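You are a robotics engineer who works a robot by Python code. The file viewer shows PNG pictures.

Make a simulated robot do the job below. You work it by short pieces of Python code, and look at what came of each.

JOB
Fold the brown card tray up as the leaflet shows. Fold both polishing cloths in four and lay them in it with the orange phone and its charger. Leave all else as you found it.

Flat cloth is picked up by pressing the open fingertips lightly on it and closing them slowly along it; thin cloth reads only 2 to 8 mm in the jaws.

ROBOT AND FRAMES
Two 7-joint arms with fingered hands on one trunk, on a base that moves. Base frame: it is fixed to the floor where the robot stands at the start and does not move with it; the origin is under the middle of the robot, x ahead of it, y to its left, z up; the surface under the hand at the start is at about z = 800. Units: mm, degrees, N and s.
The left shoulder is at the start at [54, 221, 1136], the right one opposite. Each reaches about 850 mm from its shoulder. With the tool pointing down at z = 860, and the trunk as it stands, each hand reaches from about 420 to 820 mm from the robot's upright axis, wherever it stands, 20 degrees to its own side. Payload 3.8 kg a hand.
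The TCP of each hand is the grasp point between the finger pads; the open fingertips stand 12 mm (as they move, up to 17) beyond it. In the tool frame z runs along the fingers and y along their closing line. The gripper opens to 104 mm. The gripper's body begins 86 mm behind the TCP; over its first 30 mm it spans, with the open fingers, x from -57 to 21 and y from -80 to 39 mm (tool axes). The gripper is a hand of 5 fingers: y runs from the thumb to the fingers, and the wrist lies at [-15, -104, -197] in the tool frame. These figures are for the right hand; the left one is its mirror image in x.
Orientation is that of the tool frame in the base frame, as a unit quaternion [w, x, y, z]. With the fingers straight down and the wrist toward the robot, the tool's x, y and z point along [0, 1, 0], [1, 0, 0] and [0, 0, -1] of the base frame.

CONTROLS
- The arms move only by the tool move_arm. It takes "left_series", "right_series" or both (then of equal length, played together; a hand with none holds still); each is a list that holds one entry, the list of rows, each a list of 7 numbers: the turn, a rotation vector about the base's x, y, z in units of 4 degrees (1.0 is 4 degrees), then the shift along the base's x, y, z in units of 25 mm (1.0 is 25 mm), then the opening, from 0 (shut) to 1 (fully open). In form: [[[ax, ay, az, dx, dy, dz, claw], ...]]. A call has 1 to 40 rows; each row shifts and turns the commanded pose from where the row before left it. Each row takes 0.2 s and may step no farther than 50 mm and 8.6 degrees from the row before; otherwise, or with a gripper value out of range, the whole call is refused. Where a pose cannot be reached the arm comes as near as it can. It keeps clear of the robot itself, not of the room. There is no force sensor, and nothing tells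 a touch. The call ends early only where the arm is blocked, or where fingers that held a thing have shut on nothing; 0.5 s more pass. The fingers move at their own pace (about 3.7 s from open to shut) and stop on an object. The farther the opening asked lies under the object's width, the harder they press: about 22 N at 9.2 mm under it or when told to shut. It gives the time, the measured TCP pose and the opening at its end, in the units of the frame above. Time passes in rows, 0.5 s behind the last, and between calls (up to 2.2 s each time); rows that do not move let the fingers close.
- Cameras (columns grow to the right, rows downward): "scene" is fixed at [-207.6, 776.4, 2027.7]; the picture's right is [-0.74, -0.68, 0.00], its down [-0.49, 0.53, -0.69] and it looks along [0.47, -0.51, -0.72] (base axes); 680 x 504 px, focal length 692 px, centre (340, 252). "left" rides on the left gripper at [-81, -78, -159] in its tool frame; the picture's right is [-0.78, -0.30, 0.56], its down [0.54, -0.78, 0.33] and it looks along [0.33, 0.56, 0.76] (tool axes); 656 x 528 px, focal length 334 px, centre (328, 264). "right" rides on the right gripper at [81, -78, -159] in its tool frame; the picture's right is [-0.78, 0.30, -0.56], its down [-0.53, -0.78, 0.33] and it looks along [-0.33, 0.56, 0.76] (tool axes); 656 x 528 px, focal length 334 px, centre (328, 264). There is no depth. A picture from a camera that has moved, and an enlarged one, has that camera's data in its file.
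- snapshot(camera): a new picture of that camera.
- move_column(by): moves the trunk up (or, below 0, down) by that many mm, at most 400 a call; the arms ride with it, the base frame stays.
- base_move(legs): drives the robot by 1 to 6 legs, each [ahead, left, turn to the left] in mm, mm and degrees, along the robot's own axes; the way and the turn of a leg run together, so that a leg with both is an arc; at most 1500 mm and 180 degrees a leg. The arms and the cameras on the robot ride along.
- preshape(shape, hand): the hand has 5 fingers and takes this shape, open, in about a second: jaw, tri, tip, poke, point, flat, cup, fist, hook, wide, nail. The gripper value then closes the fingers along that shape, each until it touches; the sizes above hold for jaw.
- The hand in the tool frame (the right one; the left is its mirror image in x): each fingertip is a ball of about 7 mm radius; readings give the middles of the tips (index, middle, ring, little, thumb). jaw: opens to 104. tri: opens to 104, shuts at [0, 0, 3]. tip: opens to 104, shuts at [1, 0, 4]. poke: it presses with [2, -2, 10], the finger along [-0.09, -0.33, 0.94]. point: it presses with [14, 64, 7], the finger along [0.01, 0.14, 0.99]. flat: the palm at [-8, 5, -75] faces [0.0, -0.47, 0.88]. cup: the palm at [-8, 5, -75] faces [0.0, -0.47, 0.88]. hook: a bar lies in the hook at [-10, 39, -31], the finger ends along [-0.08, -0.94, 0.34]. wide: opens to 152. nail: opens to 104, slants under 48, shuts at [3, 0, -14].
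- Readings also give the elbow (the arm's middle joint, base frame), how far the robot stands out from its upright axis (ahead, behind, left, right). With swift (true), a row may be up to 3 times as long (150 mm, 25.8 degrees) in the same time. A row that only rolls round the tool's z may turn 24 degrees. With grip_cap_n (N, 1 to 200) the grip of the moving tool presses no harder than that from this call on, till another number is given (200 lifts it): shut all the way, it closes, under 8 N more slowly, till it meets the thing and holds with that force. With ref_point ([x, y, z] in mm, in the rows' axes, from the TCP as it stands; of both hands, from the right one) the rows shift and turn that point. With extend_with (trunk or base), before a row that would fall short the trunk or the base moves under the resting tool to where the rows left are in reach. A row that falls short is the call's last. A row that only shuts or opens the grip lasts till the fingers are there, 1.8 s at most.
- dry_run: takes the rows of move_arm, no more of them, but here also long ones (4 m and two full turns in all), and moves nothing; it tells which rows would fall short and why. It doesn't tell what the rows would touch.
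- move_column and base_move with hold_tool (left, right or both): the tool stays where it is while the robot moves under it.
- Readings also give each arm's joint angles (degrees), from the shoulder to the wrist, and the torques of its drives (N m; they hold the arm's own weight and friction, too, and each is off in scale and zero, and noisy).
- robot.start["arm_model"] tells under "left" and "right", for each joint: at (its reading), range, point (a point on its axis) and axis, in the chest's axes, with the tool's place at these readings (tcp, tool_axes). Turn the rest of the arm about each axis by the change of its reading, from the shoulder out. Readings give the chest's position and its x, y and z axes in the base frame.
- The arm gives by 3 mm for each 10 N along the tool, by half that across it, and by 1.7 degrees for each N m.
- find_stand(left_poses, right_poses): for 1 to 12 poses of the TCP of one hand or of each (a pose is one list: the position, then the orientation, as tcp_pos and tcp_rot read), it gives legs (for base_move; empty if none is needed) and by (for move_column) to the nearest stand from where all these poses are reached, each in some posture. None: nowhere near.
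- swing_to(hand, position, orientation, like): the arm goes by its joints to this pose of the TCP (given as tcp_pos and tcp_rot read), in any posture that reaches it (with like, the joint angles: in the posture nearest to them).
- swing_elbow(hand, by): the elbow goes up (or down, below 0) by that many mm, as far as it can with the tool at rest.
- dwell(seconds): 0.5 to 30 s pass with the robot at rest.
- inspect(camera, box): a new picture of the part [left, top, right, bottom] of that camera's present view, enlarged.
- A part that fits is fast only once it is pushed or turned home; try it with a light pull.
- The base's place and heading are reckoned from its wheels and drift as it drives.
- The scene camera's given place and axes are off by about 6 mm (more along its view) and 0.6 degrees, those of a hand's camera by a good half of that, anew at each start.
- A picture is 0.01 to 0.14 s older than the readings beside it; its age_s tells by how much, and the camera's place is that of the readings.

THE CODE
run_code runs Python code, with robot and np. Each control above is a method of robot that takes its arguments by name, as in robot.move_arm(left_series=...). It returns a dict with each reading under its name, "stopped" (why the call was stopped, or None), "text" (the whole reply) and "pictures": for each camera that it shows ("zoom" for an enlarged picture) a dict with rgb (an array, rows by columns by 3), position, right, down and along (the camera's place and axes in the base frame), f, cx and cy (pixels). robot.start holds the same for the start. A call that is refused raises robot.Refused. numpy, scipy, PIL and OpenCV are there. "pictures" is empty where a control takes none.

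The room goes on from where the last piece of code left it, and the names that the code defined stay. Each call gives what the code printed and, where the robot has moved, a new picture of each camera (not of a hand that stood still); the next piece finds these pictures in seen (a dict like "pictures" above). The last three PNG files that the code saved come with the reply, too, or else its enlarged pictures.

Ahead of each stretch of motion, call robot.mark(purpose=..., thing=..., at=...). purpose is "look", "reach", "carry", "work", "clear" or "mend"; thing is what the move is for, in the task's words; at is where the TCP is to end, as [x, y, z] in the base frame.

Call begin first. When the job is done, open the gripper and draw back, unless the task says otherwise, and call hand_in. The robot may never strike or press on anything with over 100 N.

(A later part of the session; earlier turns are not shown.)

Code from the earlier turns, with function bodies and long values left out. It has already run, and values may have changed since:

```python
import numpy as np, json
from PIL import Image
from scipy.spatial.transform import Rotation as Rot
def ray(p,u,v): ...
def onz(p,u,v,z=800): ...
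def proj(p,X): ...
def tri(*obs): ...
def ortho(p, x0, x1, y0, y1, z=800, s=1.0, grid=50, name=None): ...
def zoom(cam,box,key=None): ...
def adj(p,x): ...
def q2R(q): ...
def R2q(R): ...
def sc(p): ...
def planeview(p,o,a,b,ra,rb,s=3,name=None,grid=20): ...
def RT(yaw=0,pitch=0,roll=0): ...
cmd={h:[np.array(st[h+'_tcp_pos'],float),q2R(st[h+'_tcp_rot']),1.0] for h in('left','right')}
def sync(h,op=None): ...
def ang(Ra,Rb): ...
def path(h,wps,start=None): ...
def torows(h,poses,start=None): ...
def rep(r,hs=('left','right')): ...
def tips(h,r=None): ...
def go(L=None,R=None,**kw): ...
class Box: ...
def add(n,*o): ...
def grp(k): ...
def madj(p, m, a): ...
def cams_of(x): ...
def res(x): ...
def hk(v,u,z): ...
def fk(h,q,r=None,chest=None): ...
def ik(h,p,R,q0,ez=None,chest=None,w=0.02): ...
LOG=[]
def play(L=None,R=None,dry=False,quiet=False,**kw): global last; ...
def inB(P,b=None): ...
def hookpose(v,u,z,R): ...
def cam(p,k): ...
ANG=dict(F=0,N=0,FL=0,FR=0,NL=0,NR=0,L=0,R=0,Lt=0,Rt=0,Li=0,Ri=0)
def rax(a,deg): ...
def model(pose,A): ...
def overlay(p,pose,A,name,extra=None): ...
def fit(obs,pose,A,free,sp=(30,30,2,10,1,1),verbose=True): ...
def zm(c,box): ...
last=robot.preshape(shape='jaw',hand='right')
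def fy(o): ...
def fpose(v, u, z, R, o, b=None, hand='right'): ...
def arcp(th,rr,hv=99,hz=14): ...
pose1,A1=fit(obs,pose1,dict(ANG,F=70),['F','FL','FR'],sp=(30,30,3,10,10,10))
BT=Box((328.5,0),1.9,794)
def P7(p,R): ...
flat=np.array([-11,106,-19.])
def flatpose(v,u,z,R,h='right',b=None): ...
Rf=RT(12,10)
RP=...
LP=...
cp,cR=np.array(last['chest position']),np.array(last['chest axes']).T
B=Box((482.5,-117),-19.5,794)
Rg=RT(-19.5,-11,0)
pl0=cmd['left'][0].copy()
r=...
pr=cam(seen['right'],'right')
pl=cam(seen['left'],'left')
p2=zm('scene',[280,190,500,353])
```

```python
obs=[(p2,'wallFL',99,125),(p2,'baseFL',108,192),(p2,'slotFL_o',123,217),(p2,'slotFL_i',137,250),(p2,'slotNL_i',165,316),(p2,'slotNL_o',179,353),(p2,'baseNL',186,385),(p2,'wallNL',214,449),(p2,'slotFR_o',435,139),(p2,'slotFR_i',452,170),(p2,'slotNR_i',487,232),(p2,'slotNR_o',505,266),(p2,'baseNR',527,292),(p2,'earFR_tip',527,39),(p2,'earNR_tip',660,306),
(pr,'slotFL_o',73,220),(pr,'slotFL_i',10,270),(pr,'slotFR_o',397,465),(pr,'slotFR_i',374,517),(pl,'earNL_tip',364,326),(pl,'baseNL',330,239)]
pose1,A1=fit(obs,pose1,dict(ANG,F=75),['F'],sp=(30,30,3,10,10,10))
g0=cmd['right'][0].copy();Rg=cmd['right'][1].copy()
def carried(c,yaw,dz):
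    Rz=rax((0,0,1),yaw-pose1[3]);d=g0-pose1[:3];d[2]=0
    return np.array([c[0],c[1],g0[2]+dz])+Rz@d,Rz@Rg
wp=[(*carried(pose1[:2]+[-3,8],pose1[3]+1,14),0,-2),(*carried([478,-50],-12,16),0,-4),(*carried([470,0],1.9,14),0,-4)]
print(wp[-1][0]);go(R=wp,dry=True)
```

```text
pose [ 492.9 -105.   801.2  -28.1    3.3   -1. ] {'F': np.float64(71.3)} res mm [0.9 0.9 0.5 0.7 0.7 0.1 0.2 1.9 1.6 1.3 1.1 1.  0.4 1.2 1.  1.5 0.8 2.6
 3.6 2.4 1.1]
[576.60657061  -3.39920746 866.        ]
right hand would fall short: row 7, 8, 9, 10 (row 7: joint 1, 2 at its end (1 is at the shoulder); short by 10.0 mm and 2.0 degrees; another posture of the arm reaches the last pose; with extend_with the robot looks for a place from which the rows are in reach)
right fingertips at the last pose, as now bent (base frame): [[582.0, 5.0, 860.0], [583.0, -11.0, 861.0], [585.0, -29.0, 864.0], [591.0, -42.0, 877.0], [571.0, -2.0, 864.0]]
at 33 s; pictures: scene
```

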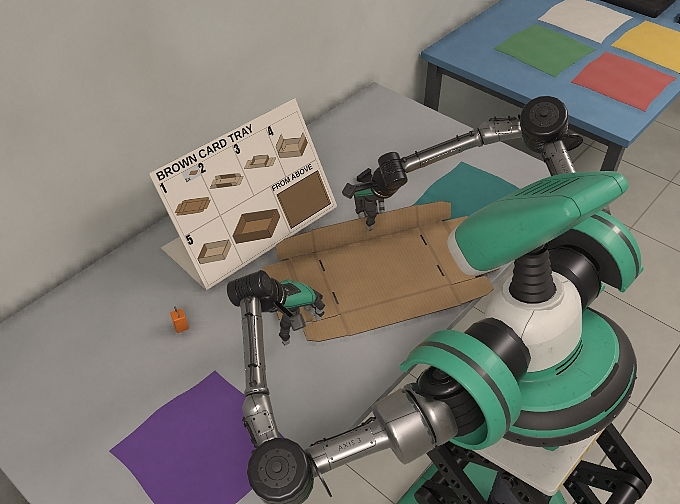

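```python
for c in([420,-15],[400,-20],[420,-40]):
    wp=[(*carried(pose1[:2]+[-3,8],pose1[3]+1,14),0,-2),(*carried([455,-60],-12,16),0,-4),(*carried(c,1.9,14),0,-4)]
    print(c,wp[-1][0]);go(R=wp,dry=True)
print(last['stands out'])
p=zm('left',[460,0,656,230])
```

```text
[420, -15] [526.60657061 -18.39920746 866.        ]
right hand would fall short: row 10 (row 10: joint 1, 2 at its end (1 is at the shoulder); short by 20.0 mm and 3.0 degrees; another posture of the arm reaches the last pose; with extend_with the robot looks for a place from which the rows are in reach)
right fingertips at the last pose, as now bent (base frame): [[532.0, -10.0, 860.0], [533.0, -26.0, 861.0], [535.0, -44.0, 864.0], [541.0, -57.0, 877.0], [520.0, -17.0, 864.0]]
[400, -20] [506.60657061 -23.39920746 866.        ]
every row is in reach
right fingertips at the last pose, as now bent (base frame): [[512.0, -15.0, 860.0], [513.0, -31.0, 861.0], [515.0, -49.0, 864.0], [521.0, -62.0, 877.0], [500.0, -22.0, 864.0]]
[420, -40] [526.60657061 -43.39920746 866.        ]
every row is in reach
right fingertips at the last pose, as now bent (base frame): [[532.0, -35.0, 860.0], [533.0, -51.0, 861.0], [535.0, -69.0, 864.0], [541.0, -82.0, 877.0], [520.0, -42.0, 864.0]]
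[640.0, 320.0, 560.0, 460.0]
at 33 s; pictures: scene, 092_zoom.png
```

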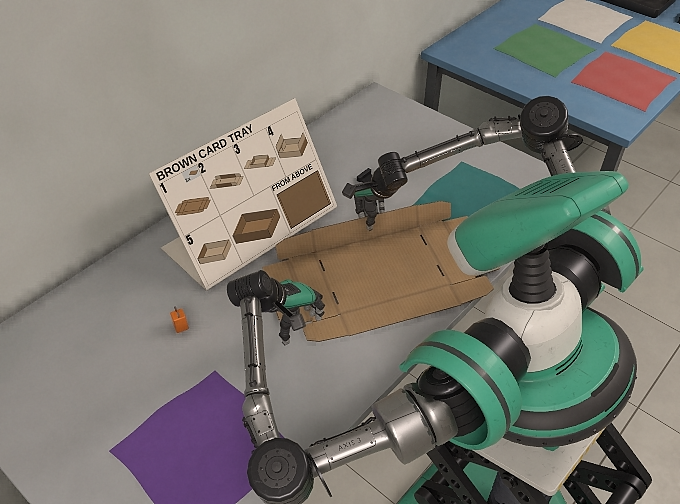

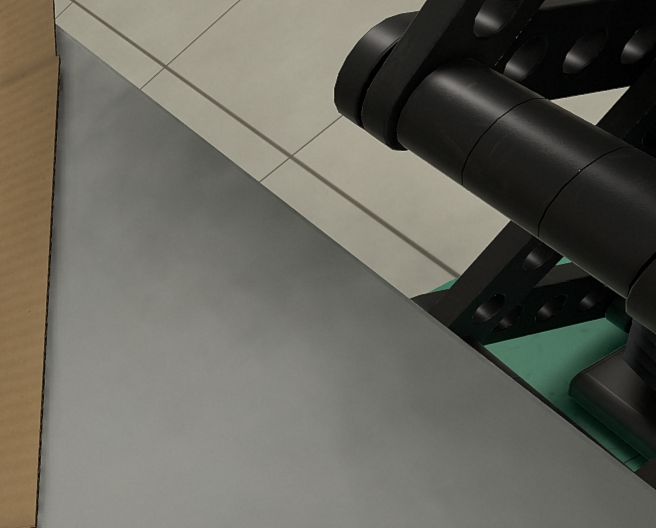

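```python
wp=[(*carried(pose1[:2]+[-3,8],pose1[3]+1,14),0,-2),(*carried([455,-55],-12,16),0,-5),(*carried([398,-20],1.9,12),0,-5)]
robot.mark(purpose='carry',thing='brown card tray: off the phone, to the table edge',at=wp[-1][0].tolist())
r=go(R=wp)
p2=zm('scene',[280,200,500,363])
```

```text
t 35.4 stopped: None
right [505.1 -21.8 863.6] err [ 0.5  1.6 -0.4] [0.  0.1 0.1] open 0.0 q [-65.9, 146.7, 80.5, 109.8, 72.6, -73.4, 69.8] tq [15.14, -0.19, 8.2, -1.26, -0.38, 0.31, 0.0]
at 35 s; pictures: scene, right, 095_zoom.png
```

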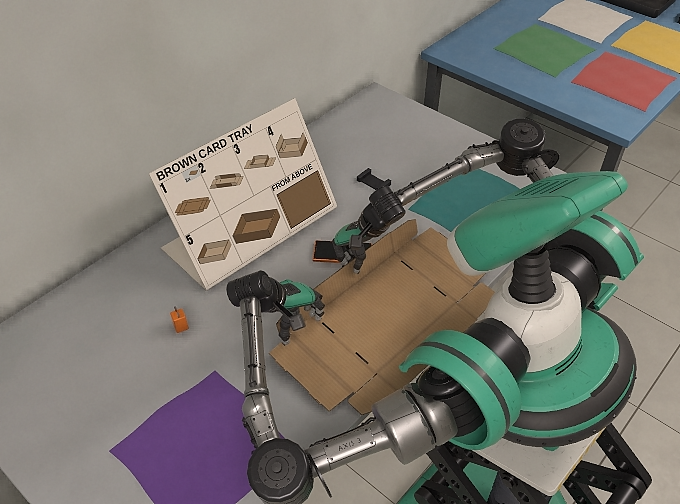

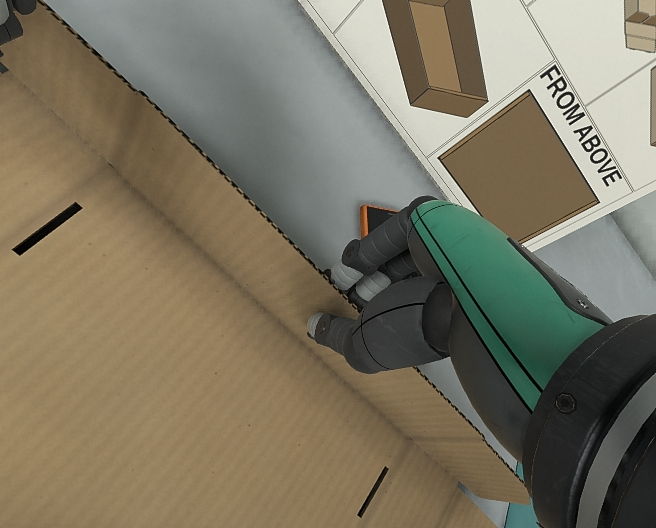

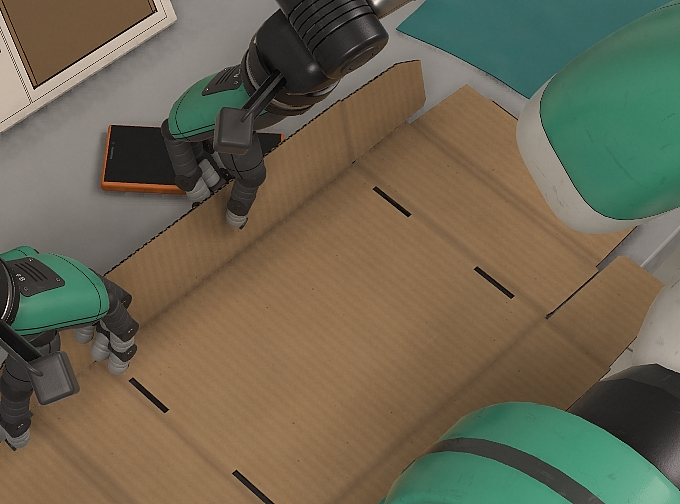

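```python
pr=cam(seen['right'],'right')
obs=[(p2,'slotFL_o',131,379),(p2,'slotFL_i',166,411),(p2,'slotNL_i',235,472),(p2,'slotFR_o',375,187),(p2,'slotFR_i',409,216),(p2,'slotNR_i',476,268),(p2,'slotNR_o',513,297),(p2,'baseNR',547,317),(p2,'earFR_tip',420,61),(p2,'inR_F',467,85),(p2,'wallFR',340,101),
(pr,'slotFL_o',79,205),(pr,'slotFL_i',15,252),(pr,'slotFR_o',386,468),(pr,'slotFR_i',359,516),(pr,'wallFL',141,92)]
pose1,A1=fit(obs,[398,-20,803,2,5,0],dict(ANG,F=70),['F'],sp=(30,30,5,10,10,10))
```

```text
pose [ 4.000e+02 -1.200e+01  8.076e+02 -1.500e+00  6.500e+00  3.000e-01] {'F': np.float64(68.2)} res mm [1.  0.7 2.1 0.3 1.  0.6 0.7 1.2 0.3 0.8 1.9 2.2 1.2 3.2 3.8 1.8]
at 35 s; pictures: none, as the robot has not moved
```

```python
def afterbase(r):
    global last
    last=r
    for h in('left','right'): sync(h)
    print(r['stopped'],r['robot x, y, heading'],r['left_tcp_pos'],r['right_tcp_pos'],r['chest position'])
gp=np.array(last['right_tcp_pos']);gR=q2R(last['right_tcp_rot'])
robot.mark(purpose='carry',thing='brown card tray: to overhang the table edge',at=[433,0,843])
afterbase(robot.base_move(legs=[[-52,-5,2.0]]))
gp2=np.array(last['right_tcp_pos']);gR2=q2R(last['right_tcp_rot'])
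dR=gR2@gR.T;cnow=gp2+dR@(pose1[:3]-gp);ynow=pose1[3]+np.degrees(Rot.from_matrix(dR).as_rotvec()[2]);print(cnow,ynow)
Rz=rax((0,0,1),1.9-ynow);d=gp2-cnow;d[2]=0
tgt=np.array([328.5,-8,844.])+Rz@d
go(R=[(tgt,Rz@gR2,0,-3)],dry=True)
p2=zm('scene',[280,220,500,383])
```

```text
None [-51.4, -5.9, 2.1] [389.4, 209.9, 897.7] [453.2, -10.2, 862.5] [-13.4, -5.0, 1077.3]
[347.6375894   -4.08648537 806.74292871] 0.44548261949542534
every row is in reach
right fingertips at the last pose, as now bent (base frame): [[436.0, -1.0, 839.0], [440.0, -21.0, 841.0], [442.0, -38.0, 844.0], [450.0, -51.0, 857.0], [426.0, -12.0, 843.0]]
at 37 s; pictures: scene, right, left, 099_zoom.png
```

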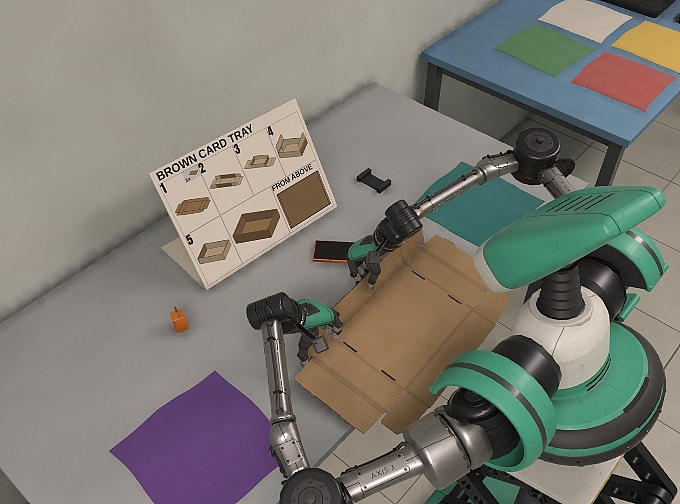

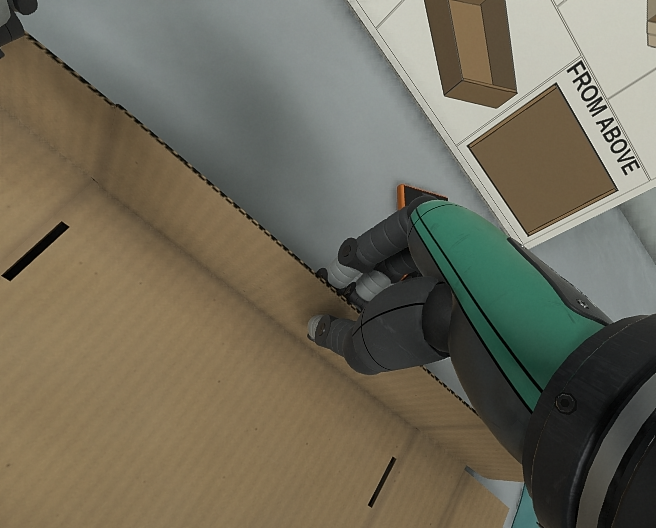

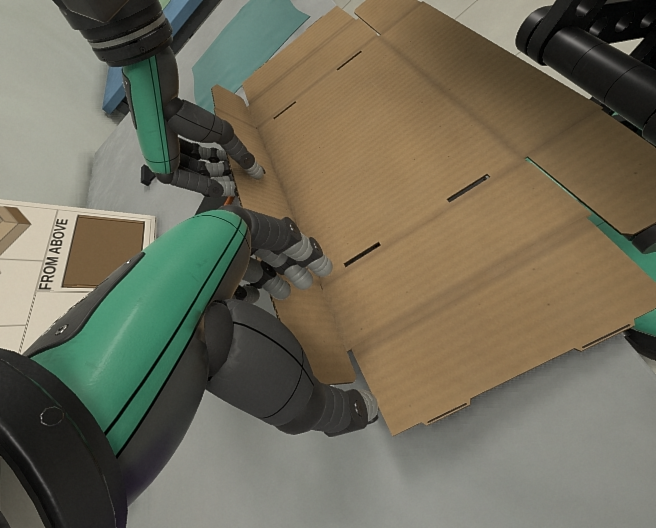

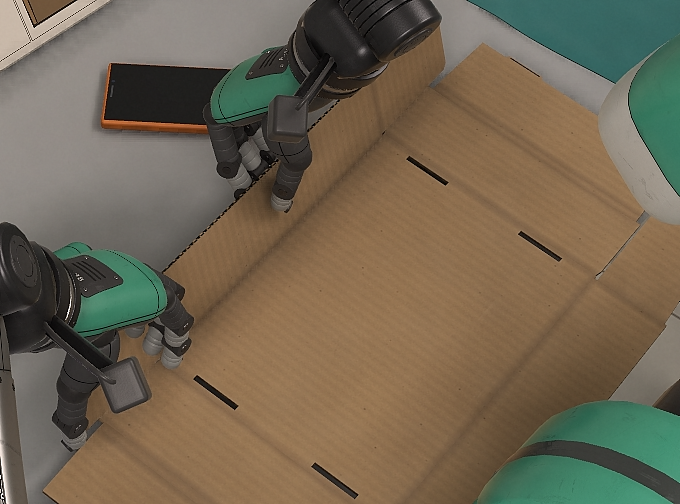

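```python
pr=cam(seen['right'],'right');pl=cam(seen['left'],'left')
obs=[(p2,'slotFL_o',196,377),(p2,'slotFL_i',236,408),(p2,'slotNL_i',314,464),(p2,'slotNL_o',356,497),(p2,'slotFR_o',408,157),(p2,'slotFR_i',446,183),(p2,'slotNR_i',520,233),(p2,'slotNR_o',560,260),(p2,'baseNR',596,277),(p2,'inR_F',482,43),(p2,'inL_F',43,490),
(pr,'slotFL_o',66,224),(pr,'slotFL_i',5,278),(pr,'slotFR_o',393,458),(pr,'slotFR_i',370,506),(pr,'wallFL',117,105),(pl,'inL_F',392,435),(pl,'slotNL_o',488,176),(pl,'slotFL_o',345,264),(pl,'baseNL',524,158),(pl,'earFR_tip',213,86)]
pose1,A1=fit(obs,[348,-4,806,2,5,0],dict(ANG,F=70),['F'],sp=(30,30,5,10,10,10));print(last['right_fingertips'])
```

```text
pose [ 3.456e+02 -1.280e+01  8.064e+02  5.300e+00  8.000e+00  2.000e-01] {'F': np.float64(64.6)} res mm [0.5 0.6 0.8 0.8 0.7 0.9 1.7 1.5 0.7 0.8 0.3 5.2 4.  2.  3.3 0.5 1.8 2.8
 1.3 3.  6.9]
[[9.3, 5.7, 4.5], [-10.5, 5.0, 3.2], [-28.5, 2.0, 0.2], [-41.4, 4.0, -12.3], [0.6, -7.4, 3.0]]
at 37 s; pictures: none, as the robot has not moved
```

```python
Rz=rax((0,0,1),-4.2);d=gp2-pose1[:3];d[2]=0
tgt=np.array([330,-13,842.])+Rz@d
robot.mark(purpose='carry',thing='brown card tray: set down overhanging the table edge',at=tgt.tolist())
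cmd['right'][2]=0
r=go(R=[(tgt,Rz@gR2,0,-4)])
robot.mark(purpose='clear',thing='brown card tray: far long wall',at=[330,-360,980])
Rr=cmd['right'][1]
wp=[(None,None,.3,-1),(tgt+[5,-10,45],None,.4,-2),([400,-180,950],RT(10,-5),.6,-5),([330,-360,980],RT(15,0),.8,-5)]
go(R=wp,dry=True)
r=go(R=wp);print(r['right_elbow'])
```

```text
t 38.2 stopped: None
right [436.9 -18.5 843. ] err [-0.6 -0.2  1. ] [-0.2  0.  -0.1] open 0.0 q [-61.1, 146.8, 72.7, 113.9, 72.3, -70.6, 79.0] tq [14.8, -0.18, 8.36, -1.18, -0.45, 0.07, 0.01]
every row is in reach
right fingertips at the last pose, as now bent (base frame): [[333.0, -351.0, 977.0], [337.0, -369.0, 978.0], [339.0, -385.0, 981.0], [344.0, -399.0, 993.0], [322.0, -362.0, 979.0]]
t 42.5 stopped: None
right [ 328.4 -359.7  980.9] err [-1.6  0.3  0.9] [ 0.3 -0.2  0.2] open 83.6 q [-35.5, 65.0, 80.8, 136.2, 92.6, -84.9, 10.5] tq [2.78, 7.62, 6.04, -0.76, -0.22, 0.78, 0.07]
[-28.0, -504.1, 1001.9]
at 42 s; pictures: scene, right
```

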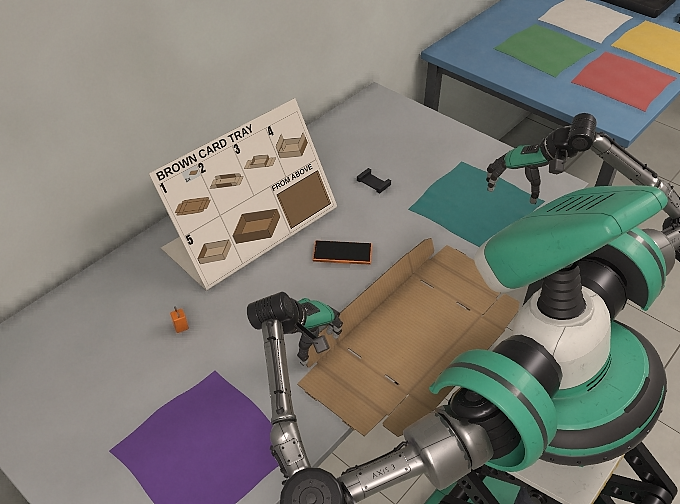

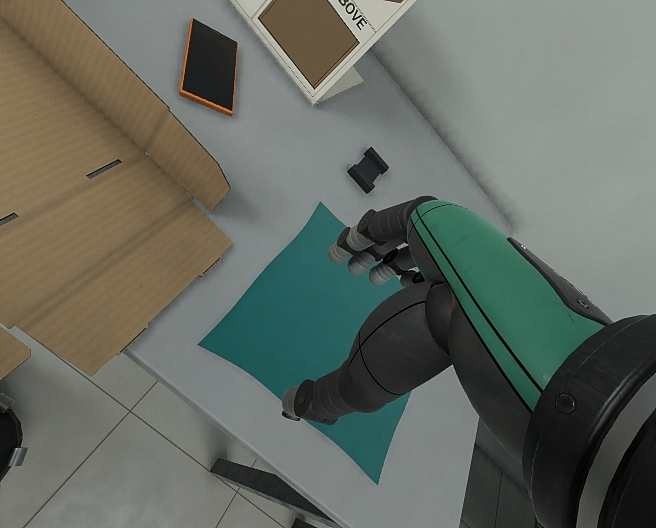

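```python
pr=cam(seen['right'],'right');ortho(pr,200,720,-640,100,795,1.4,50,'a.png')
robot.mark(purpose='reach',thing='brown card tray: near long wall',at=[140,-367,980])
afterbase(robot.base_move(legs=[[-200,0,0]]))
last=robot.preshape(shape='flat',hand='right');print(last['right_fingertips'],last['right_opening'])
p2=zm('scene',[280,220,540,440])
```

```text
None [-259.7, -16.6, 1.7] [187.7, 200.3, 897.1] [126.1, -368.9, 979.1] [-215.8, -13.0, 1077.6]
[[11.8, 95.5, -23.7], [-11.2, 101.3, -14.0], [-31.9, 90.9, -16.9], [-52.8, 71.7, -31.7], [46.6, 54.0, -46.3]] 96.1
at 45 s; pictures: scene, right, left, a.png
```

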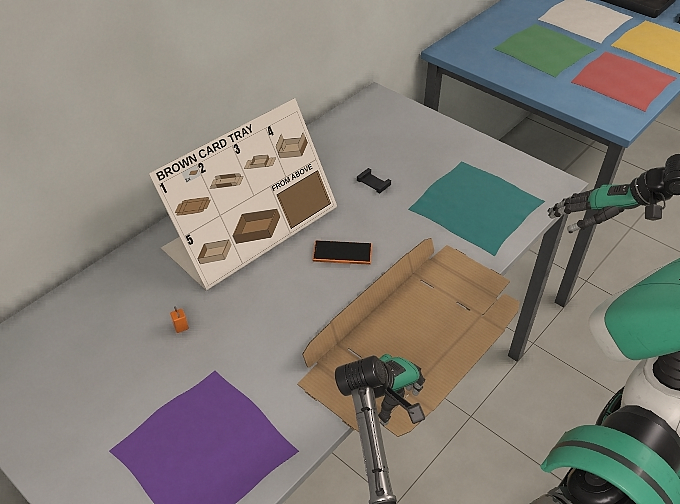

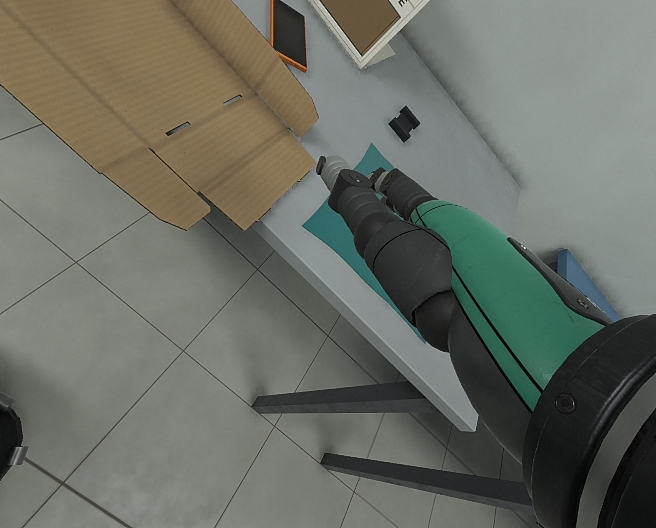

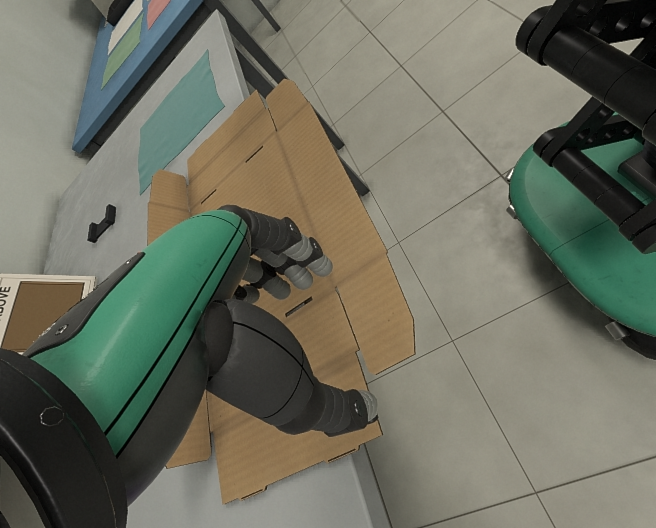

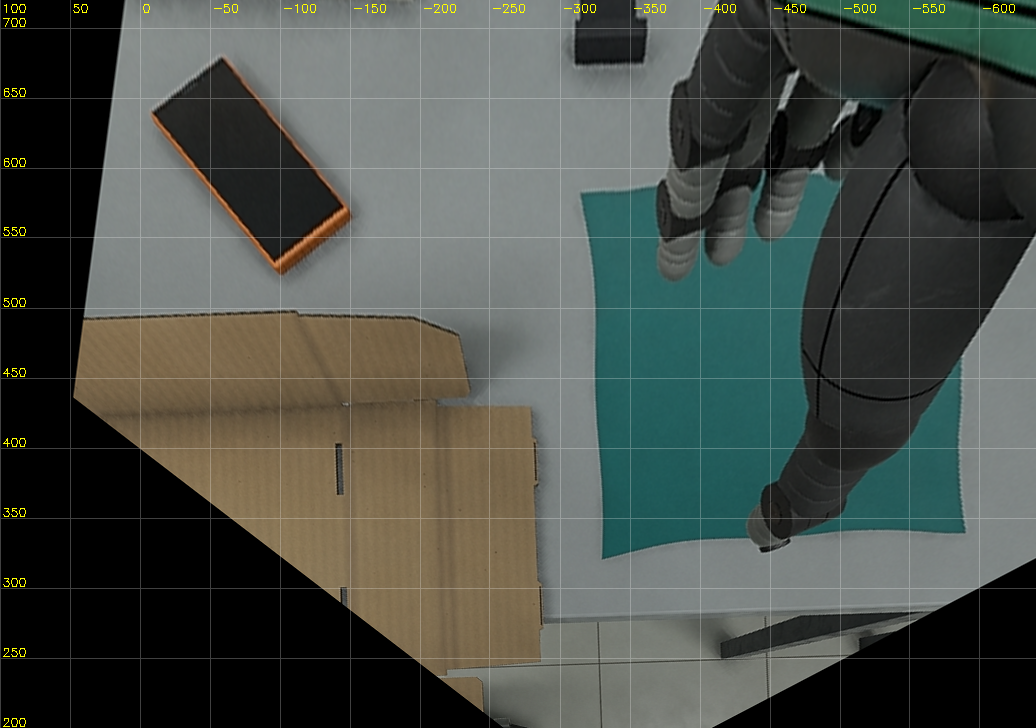

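```python
pr=zm('right',[80,60,340,270]);pl=zm('left',[180,270,460,510])
Image.fromarray(p2['rgb']).save('a.png');Image.fromarray(pr['rgb']).save('b.png');Image.fromarray(pl['rgb']).save('c.png')
```

```text
at 45 s; pictures: a.png, b.png, c.png
```

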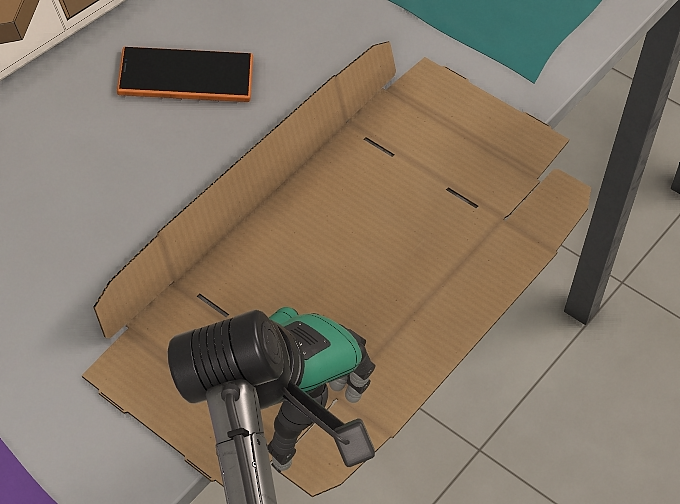

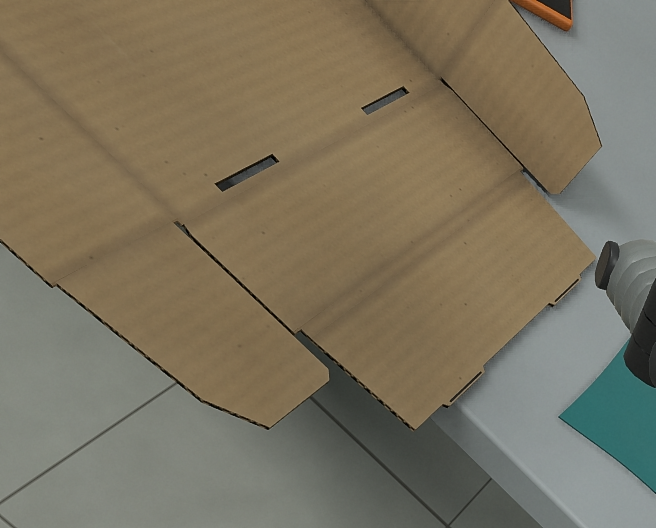

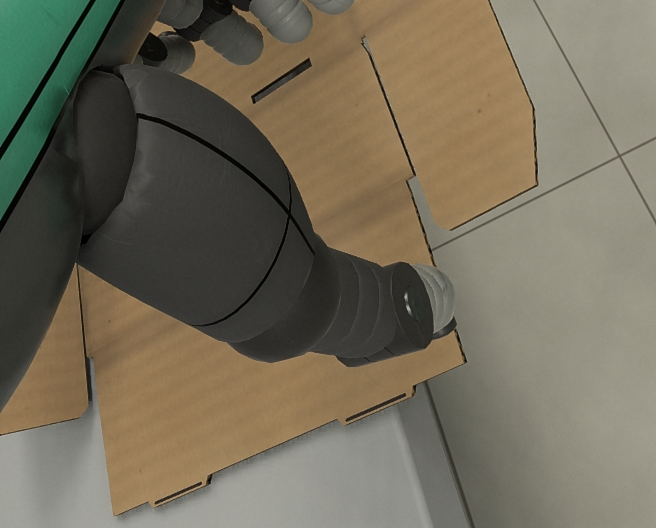

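```python
p0=[331,-8,797,2,0,0];sp=(30,30,4,10,.3,.3)
oS=[(p2,'slotFL_o',198,295),(p2,'slotFR_o',365,138),(p2,'slotFR_i',394,155),(p2,'slotNR_i',448,188),(p2,'slotNR_o',477,206),(p2,'baseNR',504,218),(p2,'inR_F',424,57),(p2,'inR_N',569,140),(p2,'inL_F',82,375),(p2,'earNR_tip',589,188),(p2,'wallNR',556,253),(p2,'wallNL',390,436),(p2,'earNL_tip',312,495),(p2,'earFR_tip',388,42),(p2,'earFL_tip',96,305),(p2,'wallFL',159,232)]
oR=[(pr,'slotFR_o',406,90),(pr,'slotFR_i',364,111),(pr,'slotNR_i',276,157),(pr,'slotNR_o',218,187),(pr,'baseNR',178,223),(pr,'inR_F',595,259),(pr,'inR_N',415,427),(pr,'earNR_tip',269,426),(pr,'wallNR',52,284),(pr,'earFR_tip',601,147),(pr,'baseFR',442,80)]
oL=[(pl,'slotNL_o',310,62),(pl,'slotNL_i',253,100),(pl,'baseNL',363,38),(pl,'earNL_tip',536,184),(pl,'earNL_ch',533,109),(pl,'inL_N',464,361),(pl,'inL_F',114,516),(pl,'outL_N',412,176)]
pS,AS=fit(oS,p0,dict(ANG,F=72),['F'],sp=(30,30,1,10,.3,.3));pR,AR=fit(oR,p0,dict(ANG,F=72),['F'],sp=sp);pL,AL=fit(oL,p0,dict(ANG,F=72),[],sp=sp)
```

```text
pose [ 3.277e+02 -1.460e+01  7.963e+02  2.300e+00  0.000e+00  5.000e-01] {'F': np.float64(73.3)} res mm [0.9 0.6 0.9 1.2 0.4 1.  0.4 0.8 0.9 1.1 1.6 2.8 0.1 2.2 2.  0.9]
pose [ 3.294e+02 -1.330e+01  7.932e+02  2.000e+00 -3.000e-01  1.000e-01] {'F': np.float64(67.9)} res mm [0.2 0.5 0.5 0.8 1.3 0.8 0.7 0.2 0.7 0.2 0.2]
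pose [326.8 -15.2 795.7   2.3   0.    0. ] {} res mm [0.1 0.3 0.5 0.2 0.4 0.2 0.2 0.4]
at 45 s; pictures: none, as the robot has not moved
```

```python
BT=B=Box((328,-14.5),2.2,794)
flat=np.array([-11.2,101.3,-14.])
Rf=RT(25,10);u0=-5
def nw(psi,rr): a=np.radians(psi);return flatpose(-99-rr*np.cos(a),u0,5+rr*np.sin(a),Rf)
wR=[(flatpose(-182,-120,60,Rf),Rf,1,-6),(flatpose(-178,-30,-8,Rf),None,1,-3),(flatpose(-150,u0,-16,Rf),None,1,-2)]
wL=[(B(-5,60,60),RT(-88),.8,-5),(B(-5,25,28),None,None,-3),(B(-5,25,9.5),None,None,-3)]
arc=[(nw(p,48),None,1,-1) for p in(-8,5,20,36,52,68,84,100,116,131,145,156,164,164,164,164,148,128,106,84,62)]
r=go(L=wL,R=wR+arc,dry=True)
q=np.array(last['right_joint angles'])
for p,R,o in path('right',wR+arc)[::3]:
    q,e,ea,el=ik('right',p,R,q);print(q.round(),round(e,1),el.round())
```

```text
right hand would fall short: row 2, 3, 4, 5, 6, 7, 8, 9 (row 2: joint 4 at its end (1 is at the shoulder); short by 44.0 mm and 2.0 degrees; the last pose is in reach with the trunk moved by 50.0 mm; with extend_with the robot looks for a place from which the rows are in reach)
left fingertips at the last pose, as now bent (base frame): [[315.0, -34.0, 801.0], [332.0, -33.0, 801.0], [348.0, -33.0, 805.0], [364.0, -33.0, 818.0], [317.0, 54.0, 802.0]]
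right fingertips at the last pose, as now bent (base frame): [[187.0, -6.0, 851.0], [205.0, -23.0, 842.0], [204.0, -47.0, 843.0], [193.0, -75.0, 854.0], [133.0, 6.0, 866.0]]
[-37.  61.  77. 144.  89. -80.  13.] 0.0 [-249. -506.  991.]
[-43.  68.  60. 144.  89. -64.  11.] 35.5 [-227. -515. 1009.]
[-66.  95.  56. 144.  59. -39.  40.] 53.0 [-112. -520. 1062.]
[-66. 146.  44. 144.  15. -71. 112.] 33.3 [  86. -370. 1094.]
[-62. 145.  49. 144.  24. -69. 107.] 26.4 [  81. -373. 1114.]
[-52. 143.  51. 144.  36. -62. 102.] 23.7 [  64. -384. 1153.]
[-49. 138.  48. 144.  30. -58. 101.] 6.7 [  48. -406. 1156.]
[-53. 138.  47. 139.  24. -56. 102.] 0.0 [  53. -406. 1142.]
[-56. 139.  46. 137.  22. -55. 103.] 0.0 [  58. -402. 1133.]
[-53. 138.  47. 139.  24. -56. 102.] 0.0 [  54. -405. 1141.]
[-47. 141.  47. 144.  34. -58. 103.] 13.5 [  51. -394. 1169.]
at 45 s; pictures: scene
```

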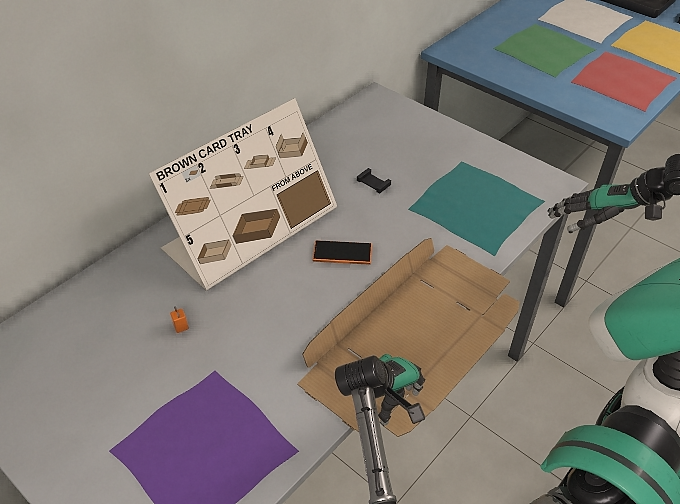

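```python
def chest_at(c,base=None):
    x,y,hd=base or last['robot x, y, heading']
    Rz=rax((0,0,1),hd);return (np.array([x,y,0])+Rz@np.array([13.5-.372*c,0,1141.9+1.05*c]),Rz@rax((0,1,0),8.8-.078*c))
print(chest_at(-60),last['chest position'])
def wd(h,p,R,ch):
    s=1 if h=='left' else -1
    return np.linalg.norm(p+R@np.array([15*s,-104,-197])-(ch[0]+ch[1]@np.array([39.7,221*s,0])))
T=[('right',flatpose(-182,-120,60,Rf),Rf),('right',flatpose(-178,-30,-8,Rf),Rf),('right',nw(40,48),Rf),('right',nw(160,48),Rf),('right',flatpose(-115,-200,-15,Rf),Rf),('right',flatpose(-70,-150,55,Rf),Rf),('right',B(0,-250,40),RT(90,30)),('right',B(0,-110,45),RT(90,0)),('right',B(130,-200,70),RT(45,25)),('left',B(-5,25,10),RT(-88))]
for c in(-60,0,40,80): print(c,[int(wd(h,p,R,chest_at(c))) for h,p,R in T])
print(wd('right',cmd['right'][0],cmd['right'][1],chest_at(-60)),last['right_joint angles'][3],wd('left',cmd['left'][0],cmd['left'][1],chest_at(-60)),last['left_joint angles'][3])
for c in(20,60):
  for h,p,R in T:
    q,e,ea,el=ik(h,p,R,np.array([50,40,-60,100,60,-60,20.]),chest=chest_at(c),w=.01);print(c,q.round(),round(e,1),round(ea,1),el.round())
```

```text
(array([-223.89576581,  -15.53735514, 1078.9       ]), array([[ 0.97202333, -0.02966624,  0.23300333],
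       [ 0.02884898,  0.99955986,  0.00691538],
       [-0.23310593,  0.        ,  0.97245135]])) [-218.4, -13.3, 1078.1]
-60 [138, 200, 216, 288, 253, 246, 585, 527, 545, 537]
0 [196, 262, 266, 336, 311, 292, 621, 556, 578, 570]
40 [238, 305, 305, 372, 351, 328, 648, 580, 604, 596]
80 [282, 349, 345, 410, 393, 366, 677, 606, 632, 624]
292.2746027370327 136.2 404.41306703696756 112.1
20 [  9.  87. -46. 144.   5. -35.  68.] 23.0 5.4 [-178. -526. 1120.]
20 [ 13.  56. -63. 137. -12. -58.  61.] 0.0 0.0 [-168. -462.  974.]
20 [ 24.  49. -61. 137.   0. -66.  55.] 0.0 0.0 [-127. -438.  960.]
20 [ 31.  43. -58. 122.  10. -60.  47.] 0.0 0.0 [ -95. -413.  952.]
20 [ 24.  85. -63. 127.  -1. -25.  72.] 0.0 0.0 [-171. -523. 1110.]
20 [ 32.  77. -55. 132.  25. -39.  51.] 0.0 0.0 [-148. -514. 1086.]
20 [  71.   25.  -28.   11.  100.  -98. -111.] 4.6 2.0 [  51. -337. 1063.]
20 [ 65.  26. -48.  59.  86. -80. -69.] 0.0 0.0 [  36. -335. 1027.]
20 [ 59.  27. -31.  48.  90. -49. -60.] 0.0 0.0 [  21. -349. 1013.]
20 [ 65.  12. -54.  52.  81. -73. -65.] 0.0 0.0 [  33.  250. 1018.]
60 [ 21.  80. -68. 142.  -7. -44.  73.] 0.0 0.0 [-181. -519. 1133.]
60 [  7.  51. -61. 128. -14. -52.  60.] 0.0 0.0 [-190. -448. 1001.]
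60 [ 18.  47. -62. 128.  -3. -59.  55.] 0.0 0.0 [-149. -429.  993.]
60 [ 26.  40. -59. 113.   7. -53.  46.] 0.0 0.0 [-114. -401.  984.]
60 [-16.  63. -21. 118.  21. -25.  31.] 0.0 0.0 [-238. -492. 1058.]
60 [ 22.  70. -52. 124.  21. -37.  47.] 0.0 0.0 [-160. -501. 1092.]
60 [  65.   24.  -34.   11.  106.  -91. -115.] 15.0 6.5 [  32. -333. 1092.]
60 [ 62.  20. -49.  46.  85. -78. -77.] 0.0 0.0 [  29. -308. 1068.]
60 [ 62.  18. -27.  26.  93. -50. -77.] 0.0 0.0 [  32. -309. 1075.]
60 [ 63.   4. -51.  34.  81. -70. -76.] 0.0 0.0 [  25.  211. 1067.]
at 45 s; pictures: none, as the robot has not moved
```

```python
robot.mark(purpose='reach',thing='brown card tray: near long wall',at=cmd['right'][0].tolist())
afterbase(robot.move_column(by=70,hold_tool='both'));print(last['right_joint angles'],last['left_joint angles'])
Rf=RT(35,10,5);u0=0
cmd['left'][2]=.7;cmd['right'][2]=1
wR=[(flatpose(-150,-190,60,Rf),Rf,1,-4),(flatpose(-180,-110,5,Rf),None,1,-3),(flatpose(-180,-40,-18,Rf),None,1,-2),(flatpose(-148,u0,-22,Rf),None,1,-2)]
arc=[(nw(p,45),None,1,-1) for p in(-12,4,20,36,52,68,84,100,116,131,145,156,163,163,163,163,148,128,106,84,62)]
r=go(L=wL,R=wR+arc,dry=True)
q=np.array(last['right_joint angles'])
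for p,R,o in path('right',wR+arc)[::3]:
    q,e,ea,el=ik('right',p,R,q);print(q.round(),round(e,1),el.round())
```

```text
None [-259.7, -16.6, 1.7] [186.0, 200.2, 897.4] [124.3, -368.5, 979.5] [-245.6, -14.0, 1152.9]
[-43.8, 62.8, 66.0, 136.1, 80.6, -72.5, 8.7] [64.6, 64.7, -58.7, 105.0, 107.5, -72.7, -57.6]
every row is in reach
left fingertips at the last pose, as now bent (base frame): [[317.0, -34.0, 800.0], [334.0, -33.0, 800.0], [350.0, -33.0, 804.0], [366.0, -33.0, 817.0], [319.0, 54.0, 801.0]]
right fingertips at the last pose, as now bent (base frame): [[189.0, -5.0, 852.0], [211.0, -17.0, 846.0], [216.0, -40.0, 847.0], [209.0, -73.0, 853.0], [138.0, -7.0, 869.0]]
[-46.  59.  59. 139.  78. -64.   5.] 0.0 [-286. -501. 1061.]
[-49.  59.  31. 138.  69. -37. -10.] 0.0 [-291. -496. 1053.]
[-35.  44.   3. 140.  41. -42.  -4.] 0.0 [-316. -441.  975.]
[-21.  26. -17. 134.  20. -51.  -3.] 0.0 [-299. -359.  902.]
[-14.  23. -20. 135.  18. -59.  -1.] 0.0 [-273. -339.  884.]
[ -8.  22. -20. 137.  20. -66.   1.] 0.0 [-246. -333.  875.]
[ -0.  20. -19. 132.  23. -69.  -0.] 0.0 [-209. -324.  868.]
[  4.  19. -20. 125.  24. -66.  -2.] 0.0 [-190. -317.  866.]
[  4.  18. -20. 122.  25. -64.  -3.] 0.0 [-189. -316.  866.]
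[  4.  19. -20. 124.  24. -66.  -2.] 0.0 [-190. -317.  866.]
[ -3.  20. -19. 134.  22. -69.   0.] 0.0 [-221. -326.  870.]
at 47 s; pictures: scene
```

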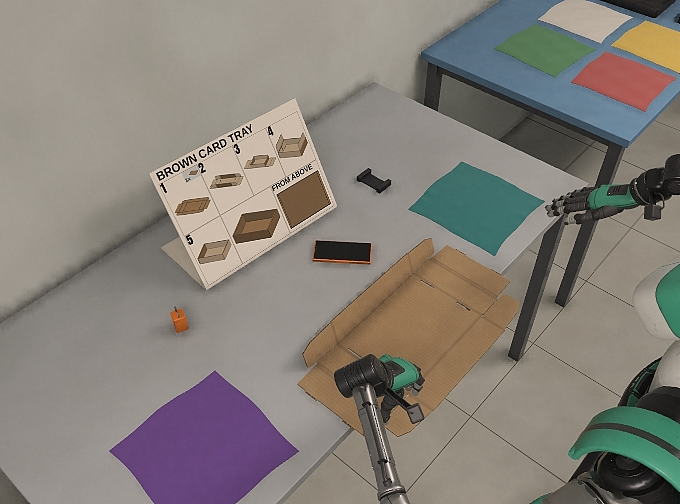

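```python
robot.mark(purpose='reach',thing='brown card tray: base and near long wall',at=wR[-1][0].tolist())
r=go(L=wL,R=wR);print(inB(tips('left')));print(inB(tips('right')));print(r['right_elbow'])
p2=zm('scene',[280,220,540,440])
```

```text
t 49.5 stopped: None
left [321.5   8.9 810.5] err [-0.5 -1.4  7. ] [-0.5 -0.5 -0.2] open 84.7 q [72.1, 17.5, -67.7, 57.9, 94.0, -66.9, -61.3] tq [8.52, -0.02, 2.67, 2.17, -0.24, -0.06, -0.06]
right [ 90.2 -64.3 741.9] err [-2.2  0.3  0.2] [0.3 0.1 0.1] open 96.1 q [-13.2, 29.3, -24.5, 131.4, 16.7, -51.4, 5.6] tq [4.97, 0.91, 3.06, 8.31, -0.2, 1.89, -0.07]
[[-11.3 -24.2  13. ]
 [  5.2 -23.   14.2]
 [ 21.6 -25.7  17.7]
 [ 36.3 -25.9  31.9]
 [ -5.3  73.7  13.7]]
[[-168.    15.1   -9.9]
 [-146.8    2.6  -15.8]
 [-144.2  -21.8  -15.8]
 [-150.6  -53.5   -8.1]
 [-219.6   14.9    7.3]]
[-265.0, -368.0, 894.7]
at 50 s; pictures: scene, right, left, 117_zoom.png
```

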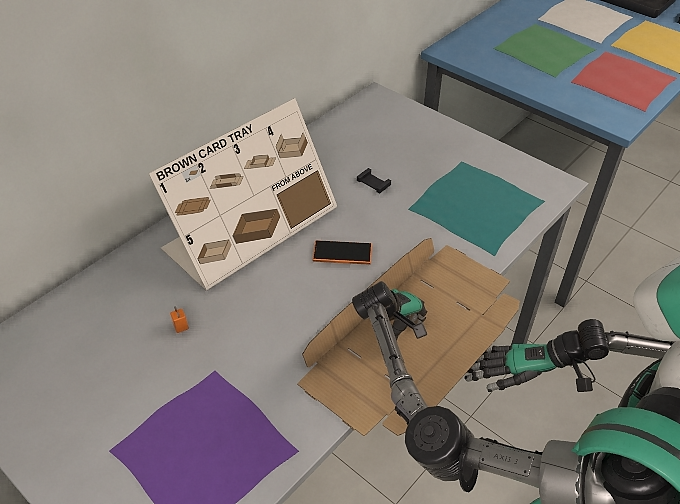

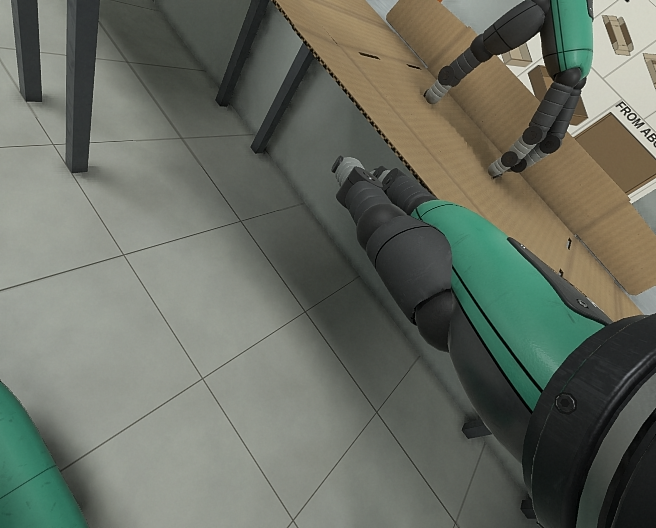

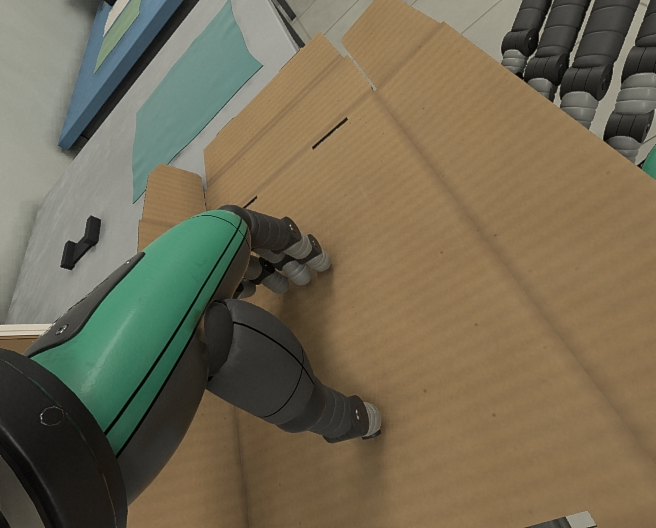

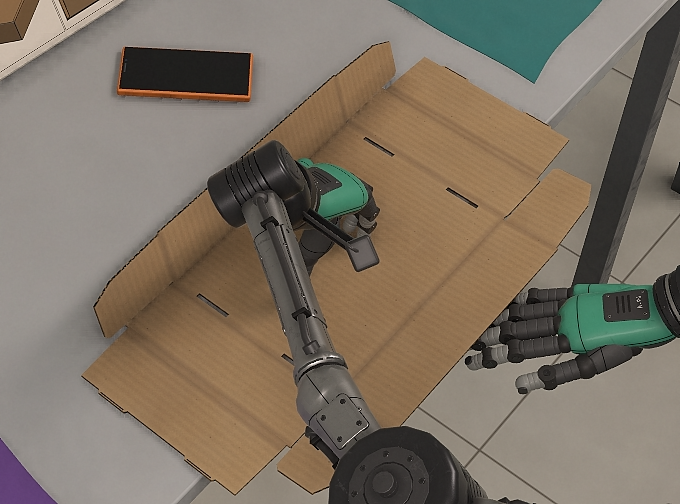

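```python
print(last['right_fingertips']);flat=np.array(last['right_fingertips'][1])
arc=[(nw(p,rr),None,1,-1) for p,rr in[(-12,48),(3,48),(18,48),(34,48),(50,48),(67,48),(84,47),(101,47),(118,47),(134,47),(148,47),(158,47),(164,47),(164,47),(164,47),(164,47),(164,47),(148,47),(128,48),(106,49),(84,50),(62,52),(48,56)]]
robot.mark(purpose='work',thing='brown card tray: fold and crease near long wall',at=arc[12][0].tolist())
r=go(R=arc);print(inB(tips('right')));rep(r,['left'])
p2=zm('scene',[280,220,540,440]);pl=zm('left',[0,0,656,528])
```

```text
[[11.7, 96.1, -24.8], [-10.7, 106.4, -19.1], [-32.5, 95.7, -23.0], [-54.9, 75.3, -36.6], [41.1, 56.0, -46.8]]
t 54.8 stopped: None
right [ 99.9 -66.7 805.8] err [-0.6 -0.2  1.4] [ 0.2 -0.2  0.2] open 96.1 q [-8.3, 29.6, -22.1, 139.5, 20.2, -62.9, 7.8] tq [4.45, 2.14, 2.61, 6.59, 0.09, 0.96, 0.03]
[[-158.7   12.4   54.3]
 [-137.8   -0.6   49.1]
 [-132.8  -23.6   49.5]
 [-140.3  -56.1   55.8]
 [-210.4   12.2   71.3]]
t 54.8 stopped: None
left [321.7   7.2 810.8] err [-0.3 -3.1  7.3] [-0.8 -0.5 -0.1] open 83.5 q [72.1, 17.5, -67.6, 58.1, 94.1, -66.8, -61.2] tq [8.49, 2.17, 2.18, 1.13, -0.58, -0.68, 0.05]
at 55 s; pictures: scene, right, 120_zoom.png, 121_zoom.png
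```

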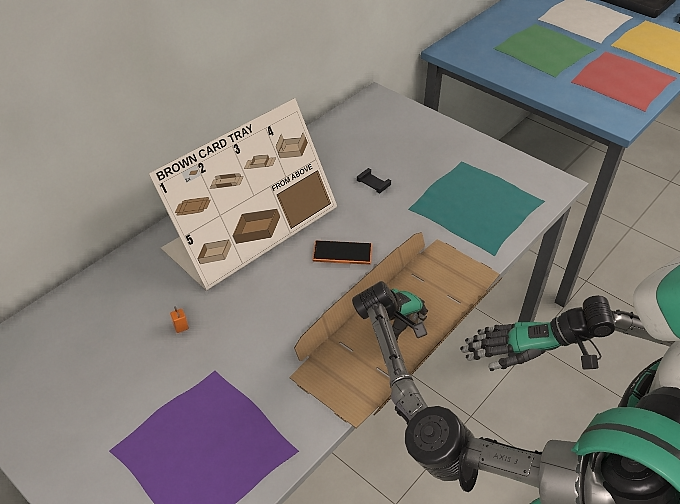

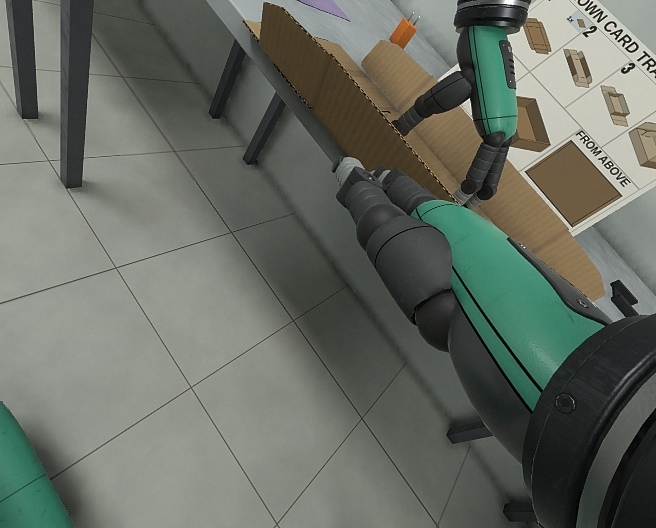

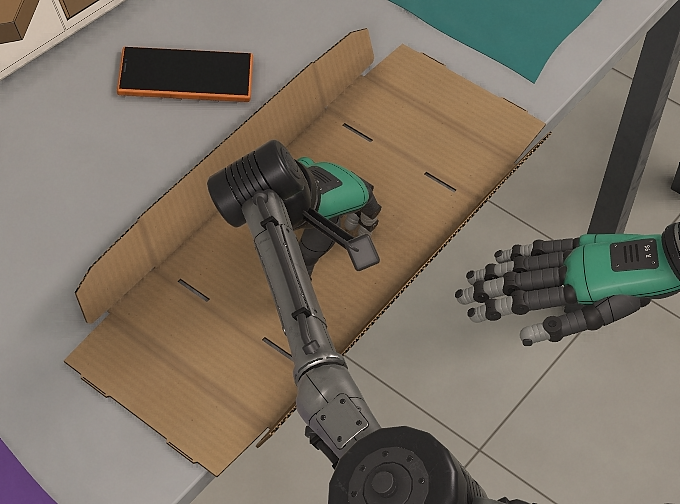

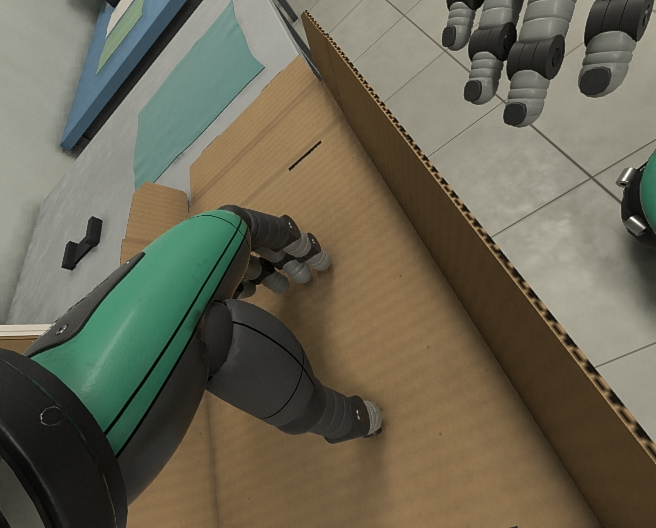

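```python
pr=cam(seen['right'],'right')
obs=[(p2,'slotFL_o',179,280),(p2,'slotFL_i',208,300),(p2,'slotNL_i',263,338),(p2,'slotFR_o',343,124),(p2,'slotFR_i',372,141),(p2,'slotNR_i',426,173),(p2,'slotNR_o',455,190),(p2,'inR_F',403,44),(p2,'inR_N',546,125),(p2,'inL_F',64,360),(p2,'inL_N',218,475),(p2,'earFR_tip',367,29),(p2,'earFL_tip',77,290),
(pl,'slotNR_i',290,169),(pl,'slotNR_o',321,142),(pl,'earNR_tip',303,13),(pl,'inR_F',190,165),(pr,'earNL_tip',264,3),(pr,'wallNL',316,37),(pr,'earFL_tip',381,40)]
pose1,A1=fit(obs,[353,-10,796,2,0,0],dict(ANG,F=72,N=80),['F','N'],sp=(30,30,1,10,.3,.3))
print(last['left_fingertips'])
def wrench(h,r,tq0):
    p,R,Ps,As=fk(h,r[h+'_joint angles'],r);J=np.cross(As,p-Ps)/1000
    return J
print(wrench('left',last,None).round(2))
for l in LOG[-8:]: print(l['left_joint angles'],l['left_joint torques'])
```

```text
pose [ 3.528e+02 -1.430e+01  7.978e+02  2.800e+00 -3.000e-01  2.000e-01] {'F': np.float64(71.4), 'N': np.float64(65.5)} res mm [ 0.3  0.5  0.6  1.5  0.8  0.4  1.2  0.9  2.1  0.8  1.8  1.   3.5  1.8
  0.6  3.1  3.   1.1 20.8  3.1]
[[-5.5, 49.3, 4.2], [11.3, 48.3, 4.2], [27.5, 49.2, -0.6], [42.4, 49.4, -14.7], [0.0, -50.0, 2.4]]
[[ 0.34  0.01  0.53]
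 [ 0.18  0.63 -0.1 ]
 [ 0.19 -0.06  0.35]
 [-0.16 -0.31  0.18]
 [-0.11 -0.16  0.09]
 [ 0.2  -0.1   0.04]
 [-0.03 -0.01  0.01]]
[77.6, 30.4, -69.6, 101.7, 85.1, -65.6, -26.8] [6.6, 1.44, 1.78, -0.44, -0.46, -1.41, 0.11]
[77.5, 30.7, -69.3, 102.0, 85.3, -65.6, -27.1] [6.33, 0.19, 2.37, 0.5, -0.55, -0.39, 0.13]
[74.4, 68.5, -52.1, 112.1, 112.4, -79.4, -49.8] [7.79, 4.57, 6.84, 0.83, 0.33, 0.81, 0.01]
[74.5, 68.6, -51.9, 112.1, 112.5, -79.5, -49.8] [7.18, 4.39, 7.11, 0.8, 0.35, 0.76, 0.03]
[74.6, 68.6, -51.9, 112.2, 112.6, -79.6, -49.7] [7.94, 4.63, 7.89, 1.12, 0.41, 0.66, 0.12]
[74.4, 68.6, -52.0, 112.1, 112.4, -79.5, -49.9] [7.86, 4.18, 7.05, 0.57, 0.29, 0.83, 0.03]
[72.1, 17.5, -67.7, 57.9, 94.0, -66.9, -61.3] [8.52, -0.02, 2.67, 2.17, -0.24, -0.06, -0.06]
[72.1, 17.5, -67.6, 58.1, 94.1, -66.8, -61.2] [8.49, 2.17, 2.18, 1.13, -0.58, -0.68, 0.05]
at 55 s; pictures: none, as the robot has not moved
```

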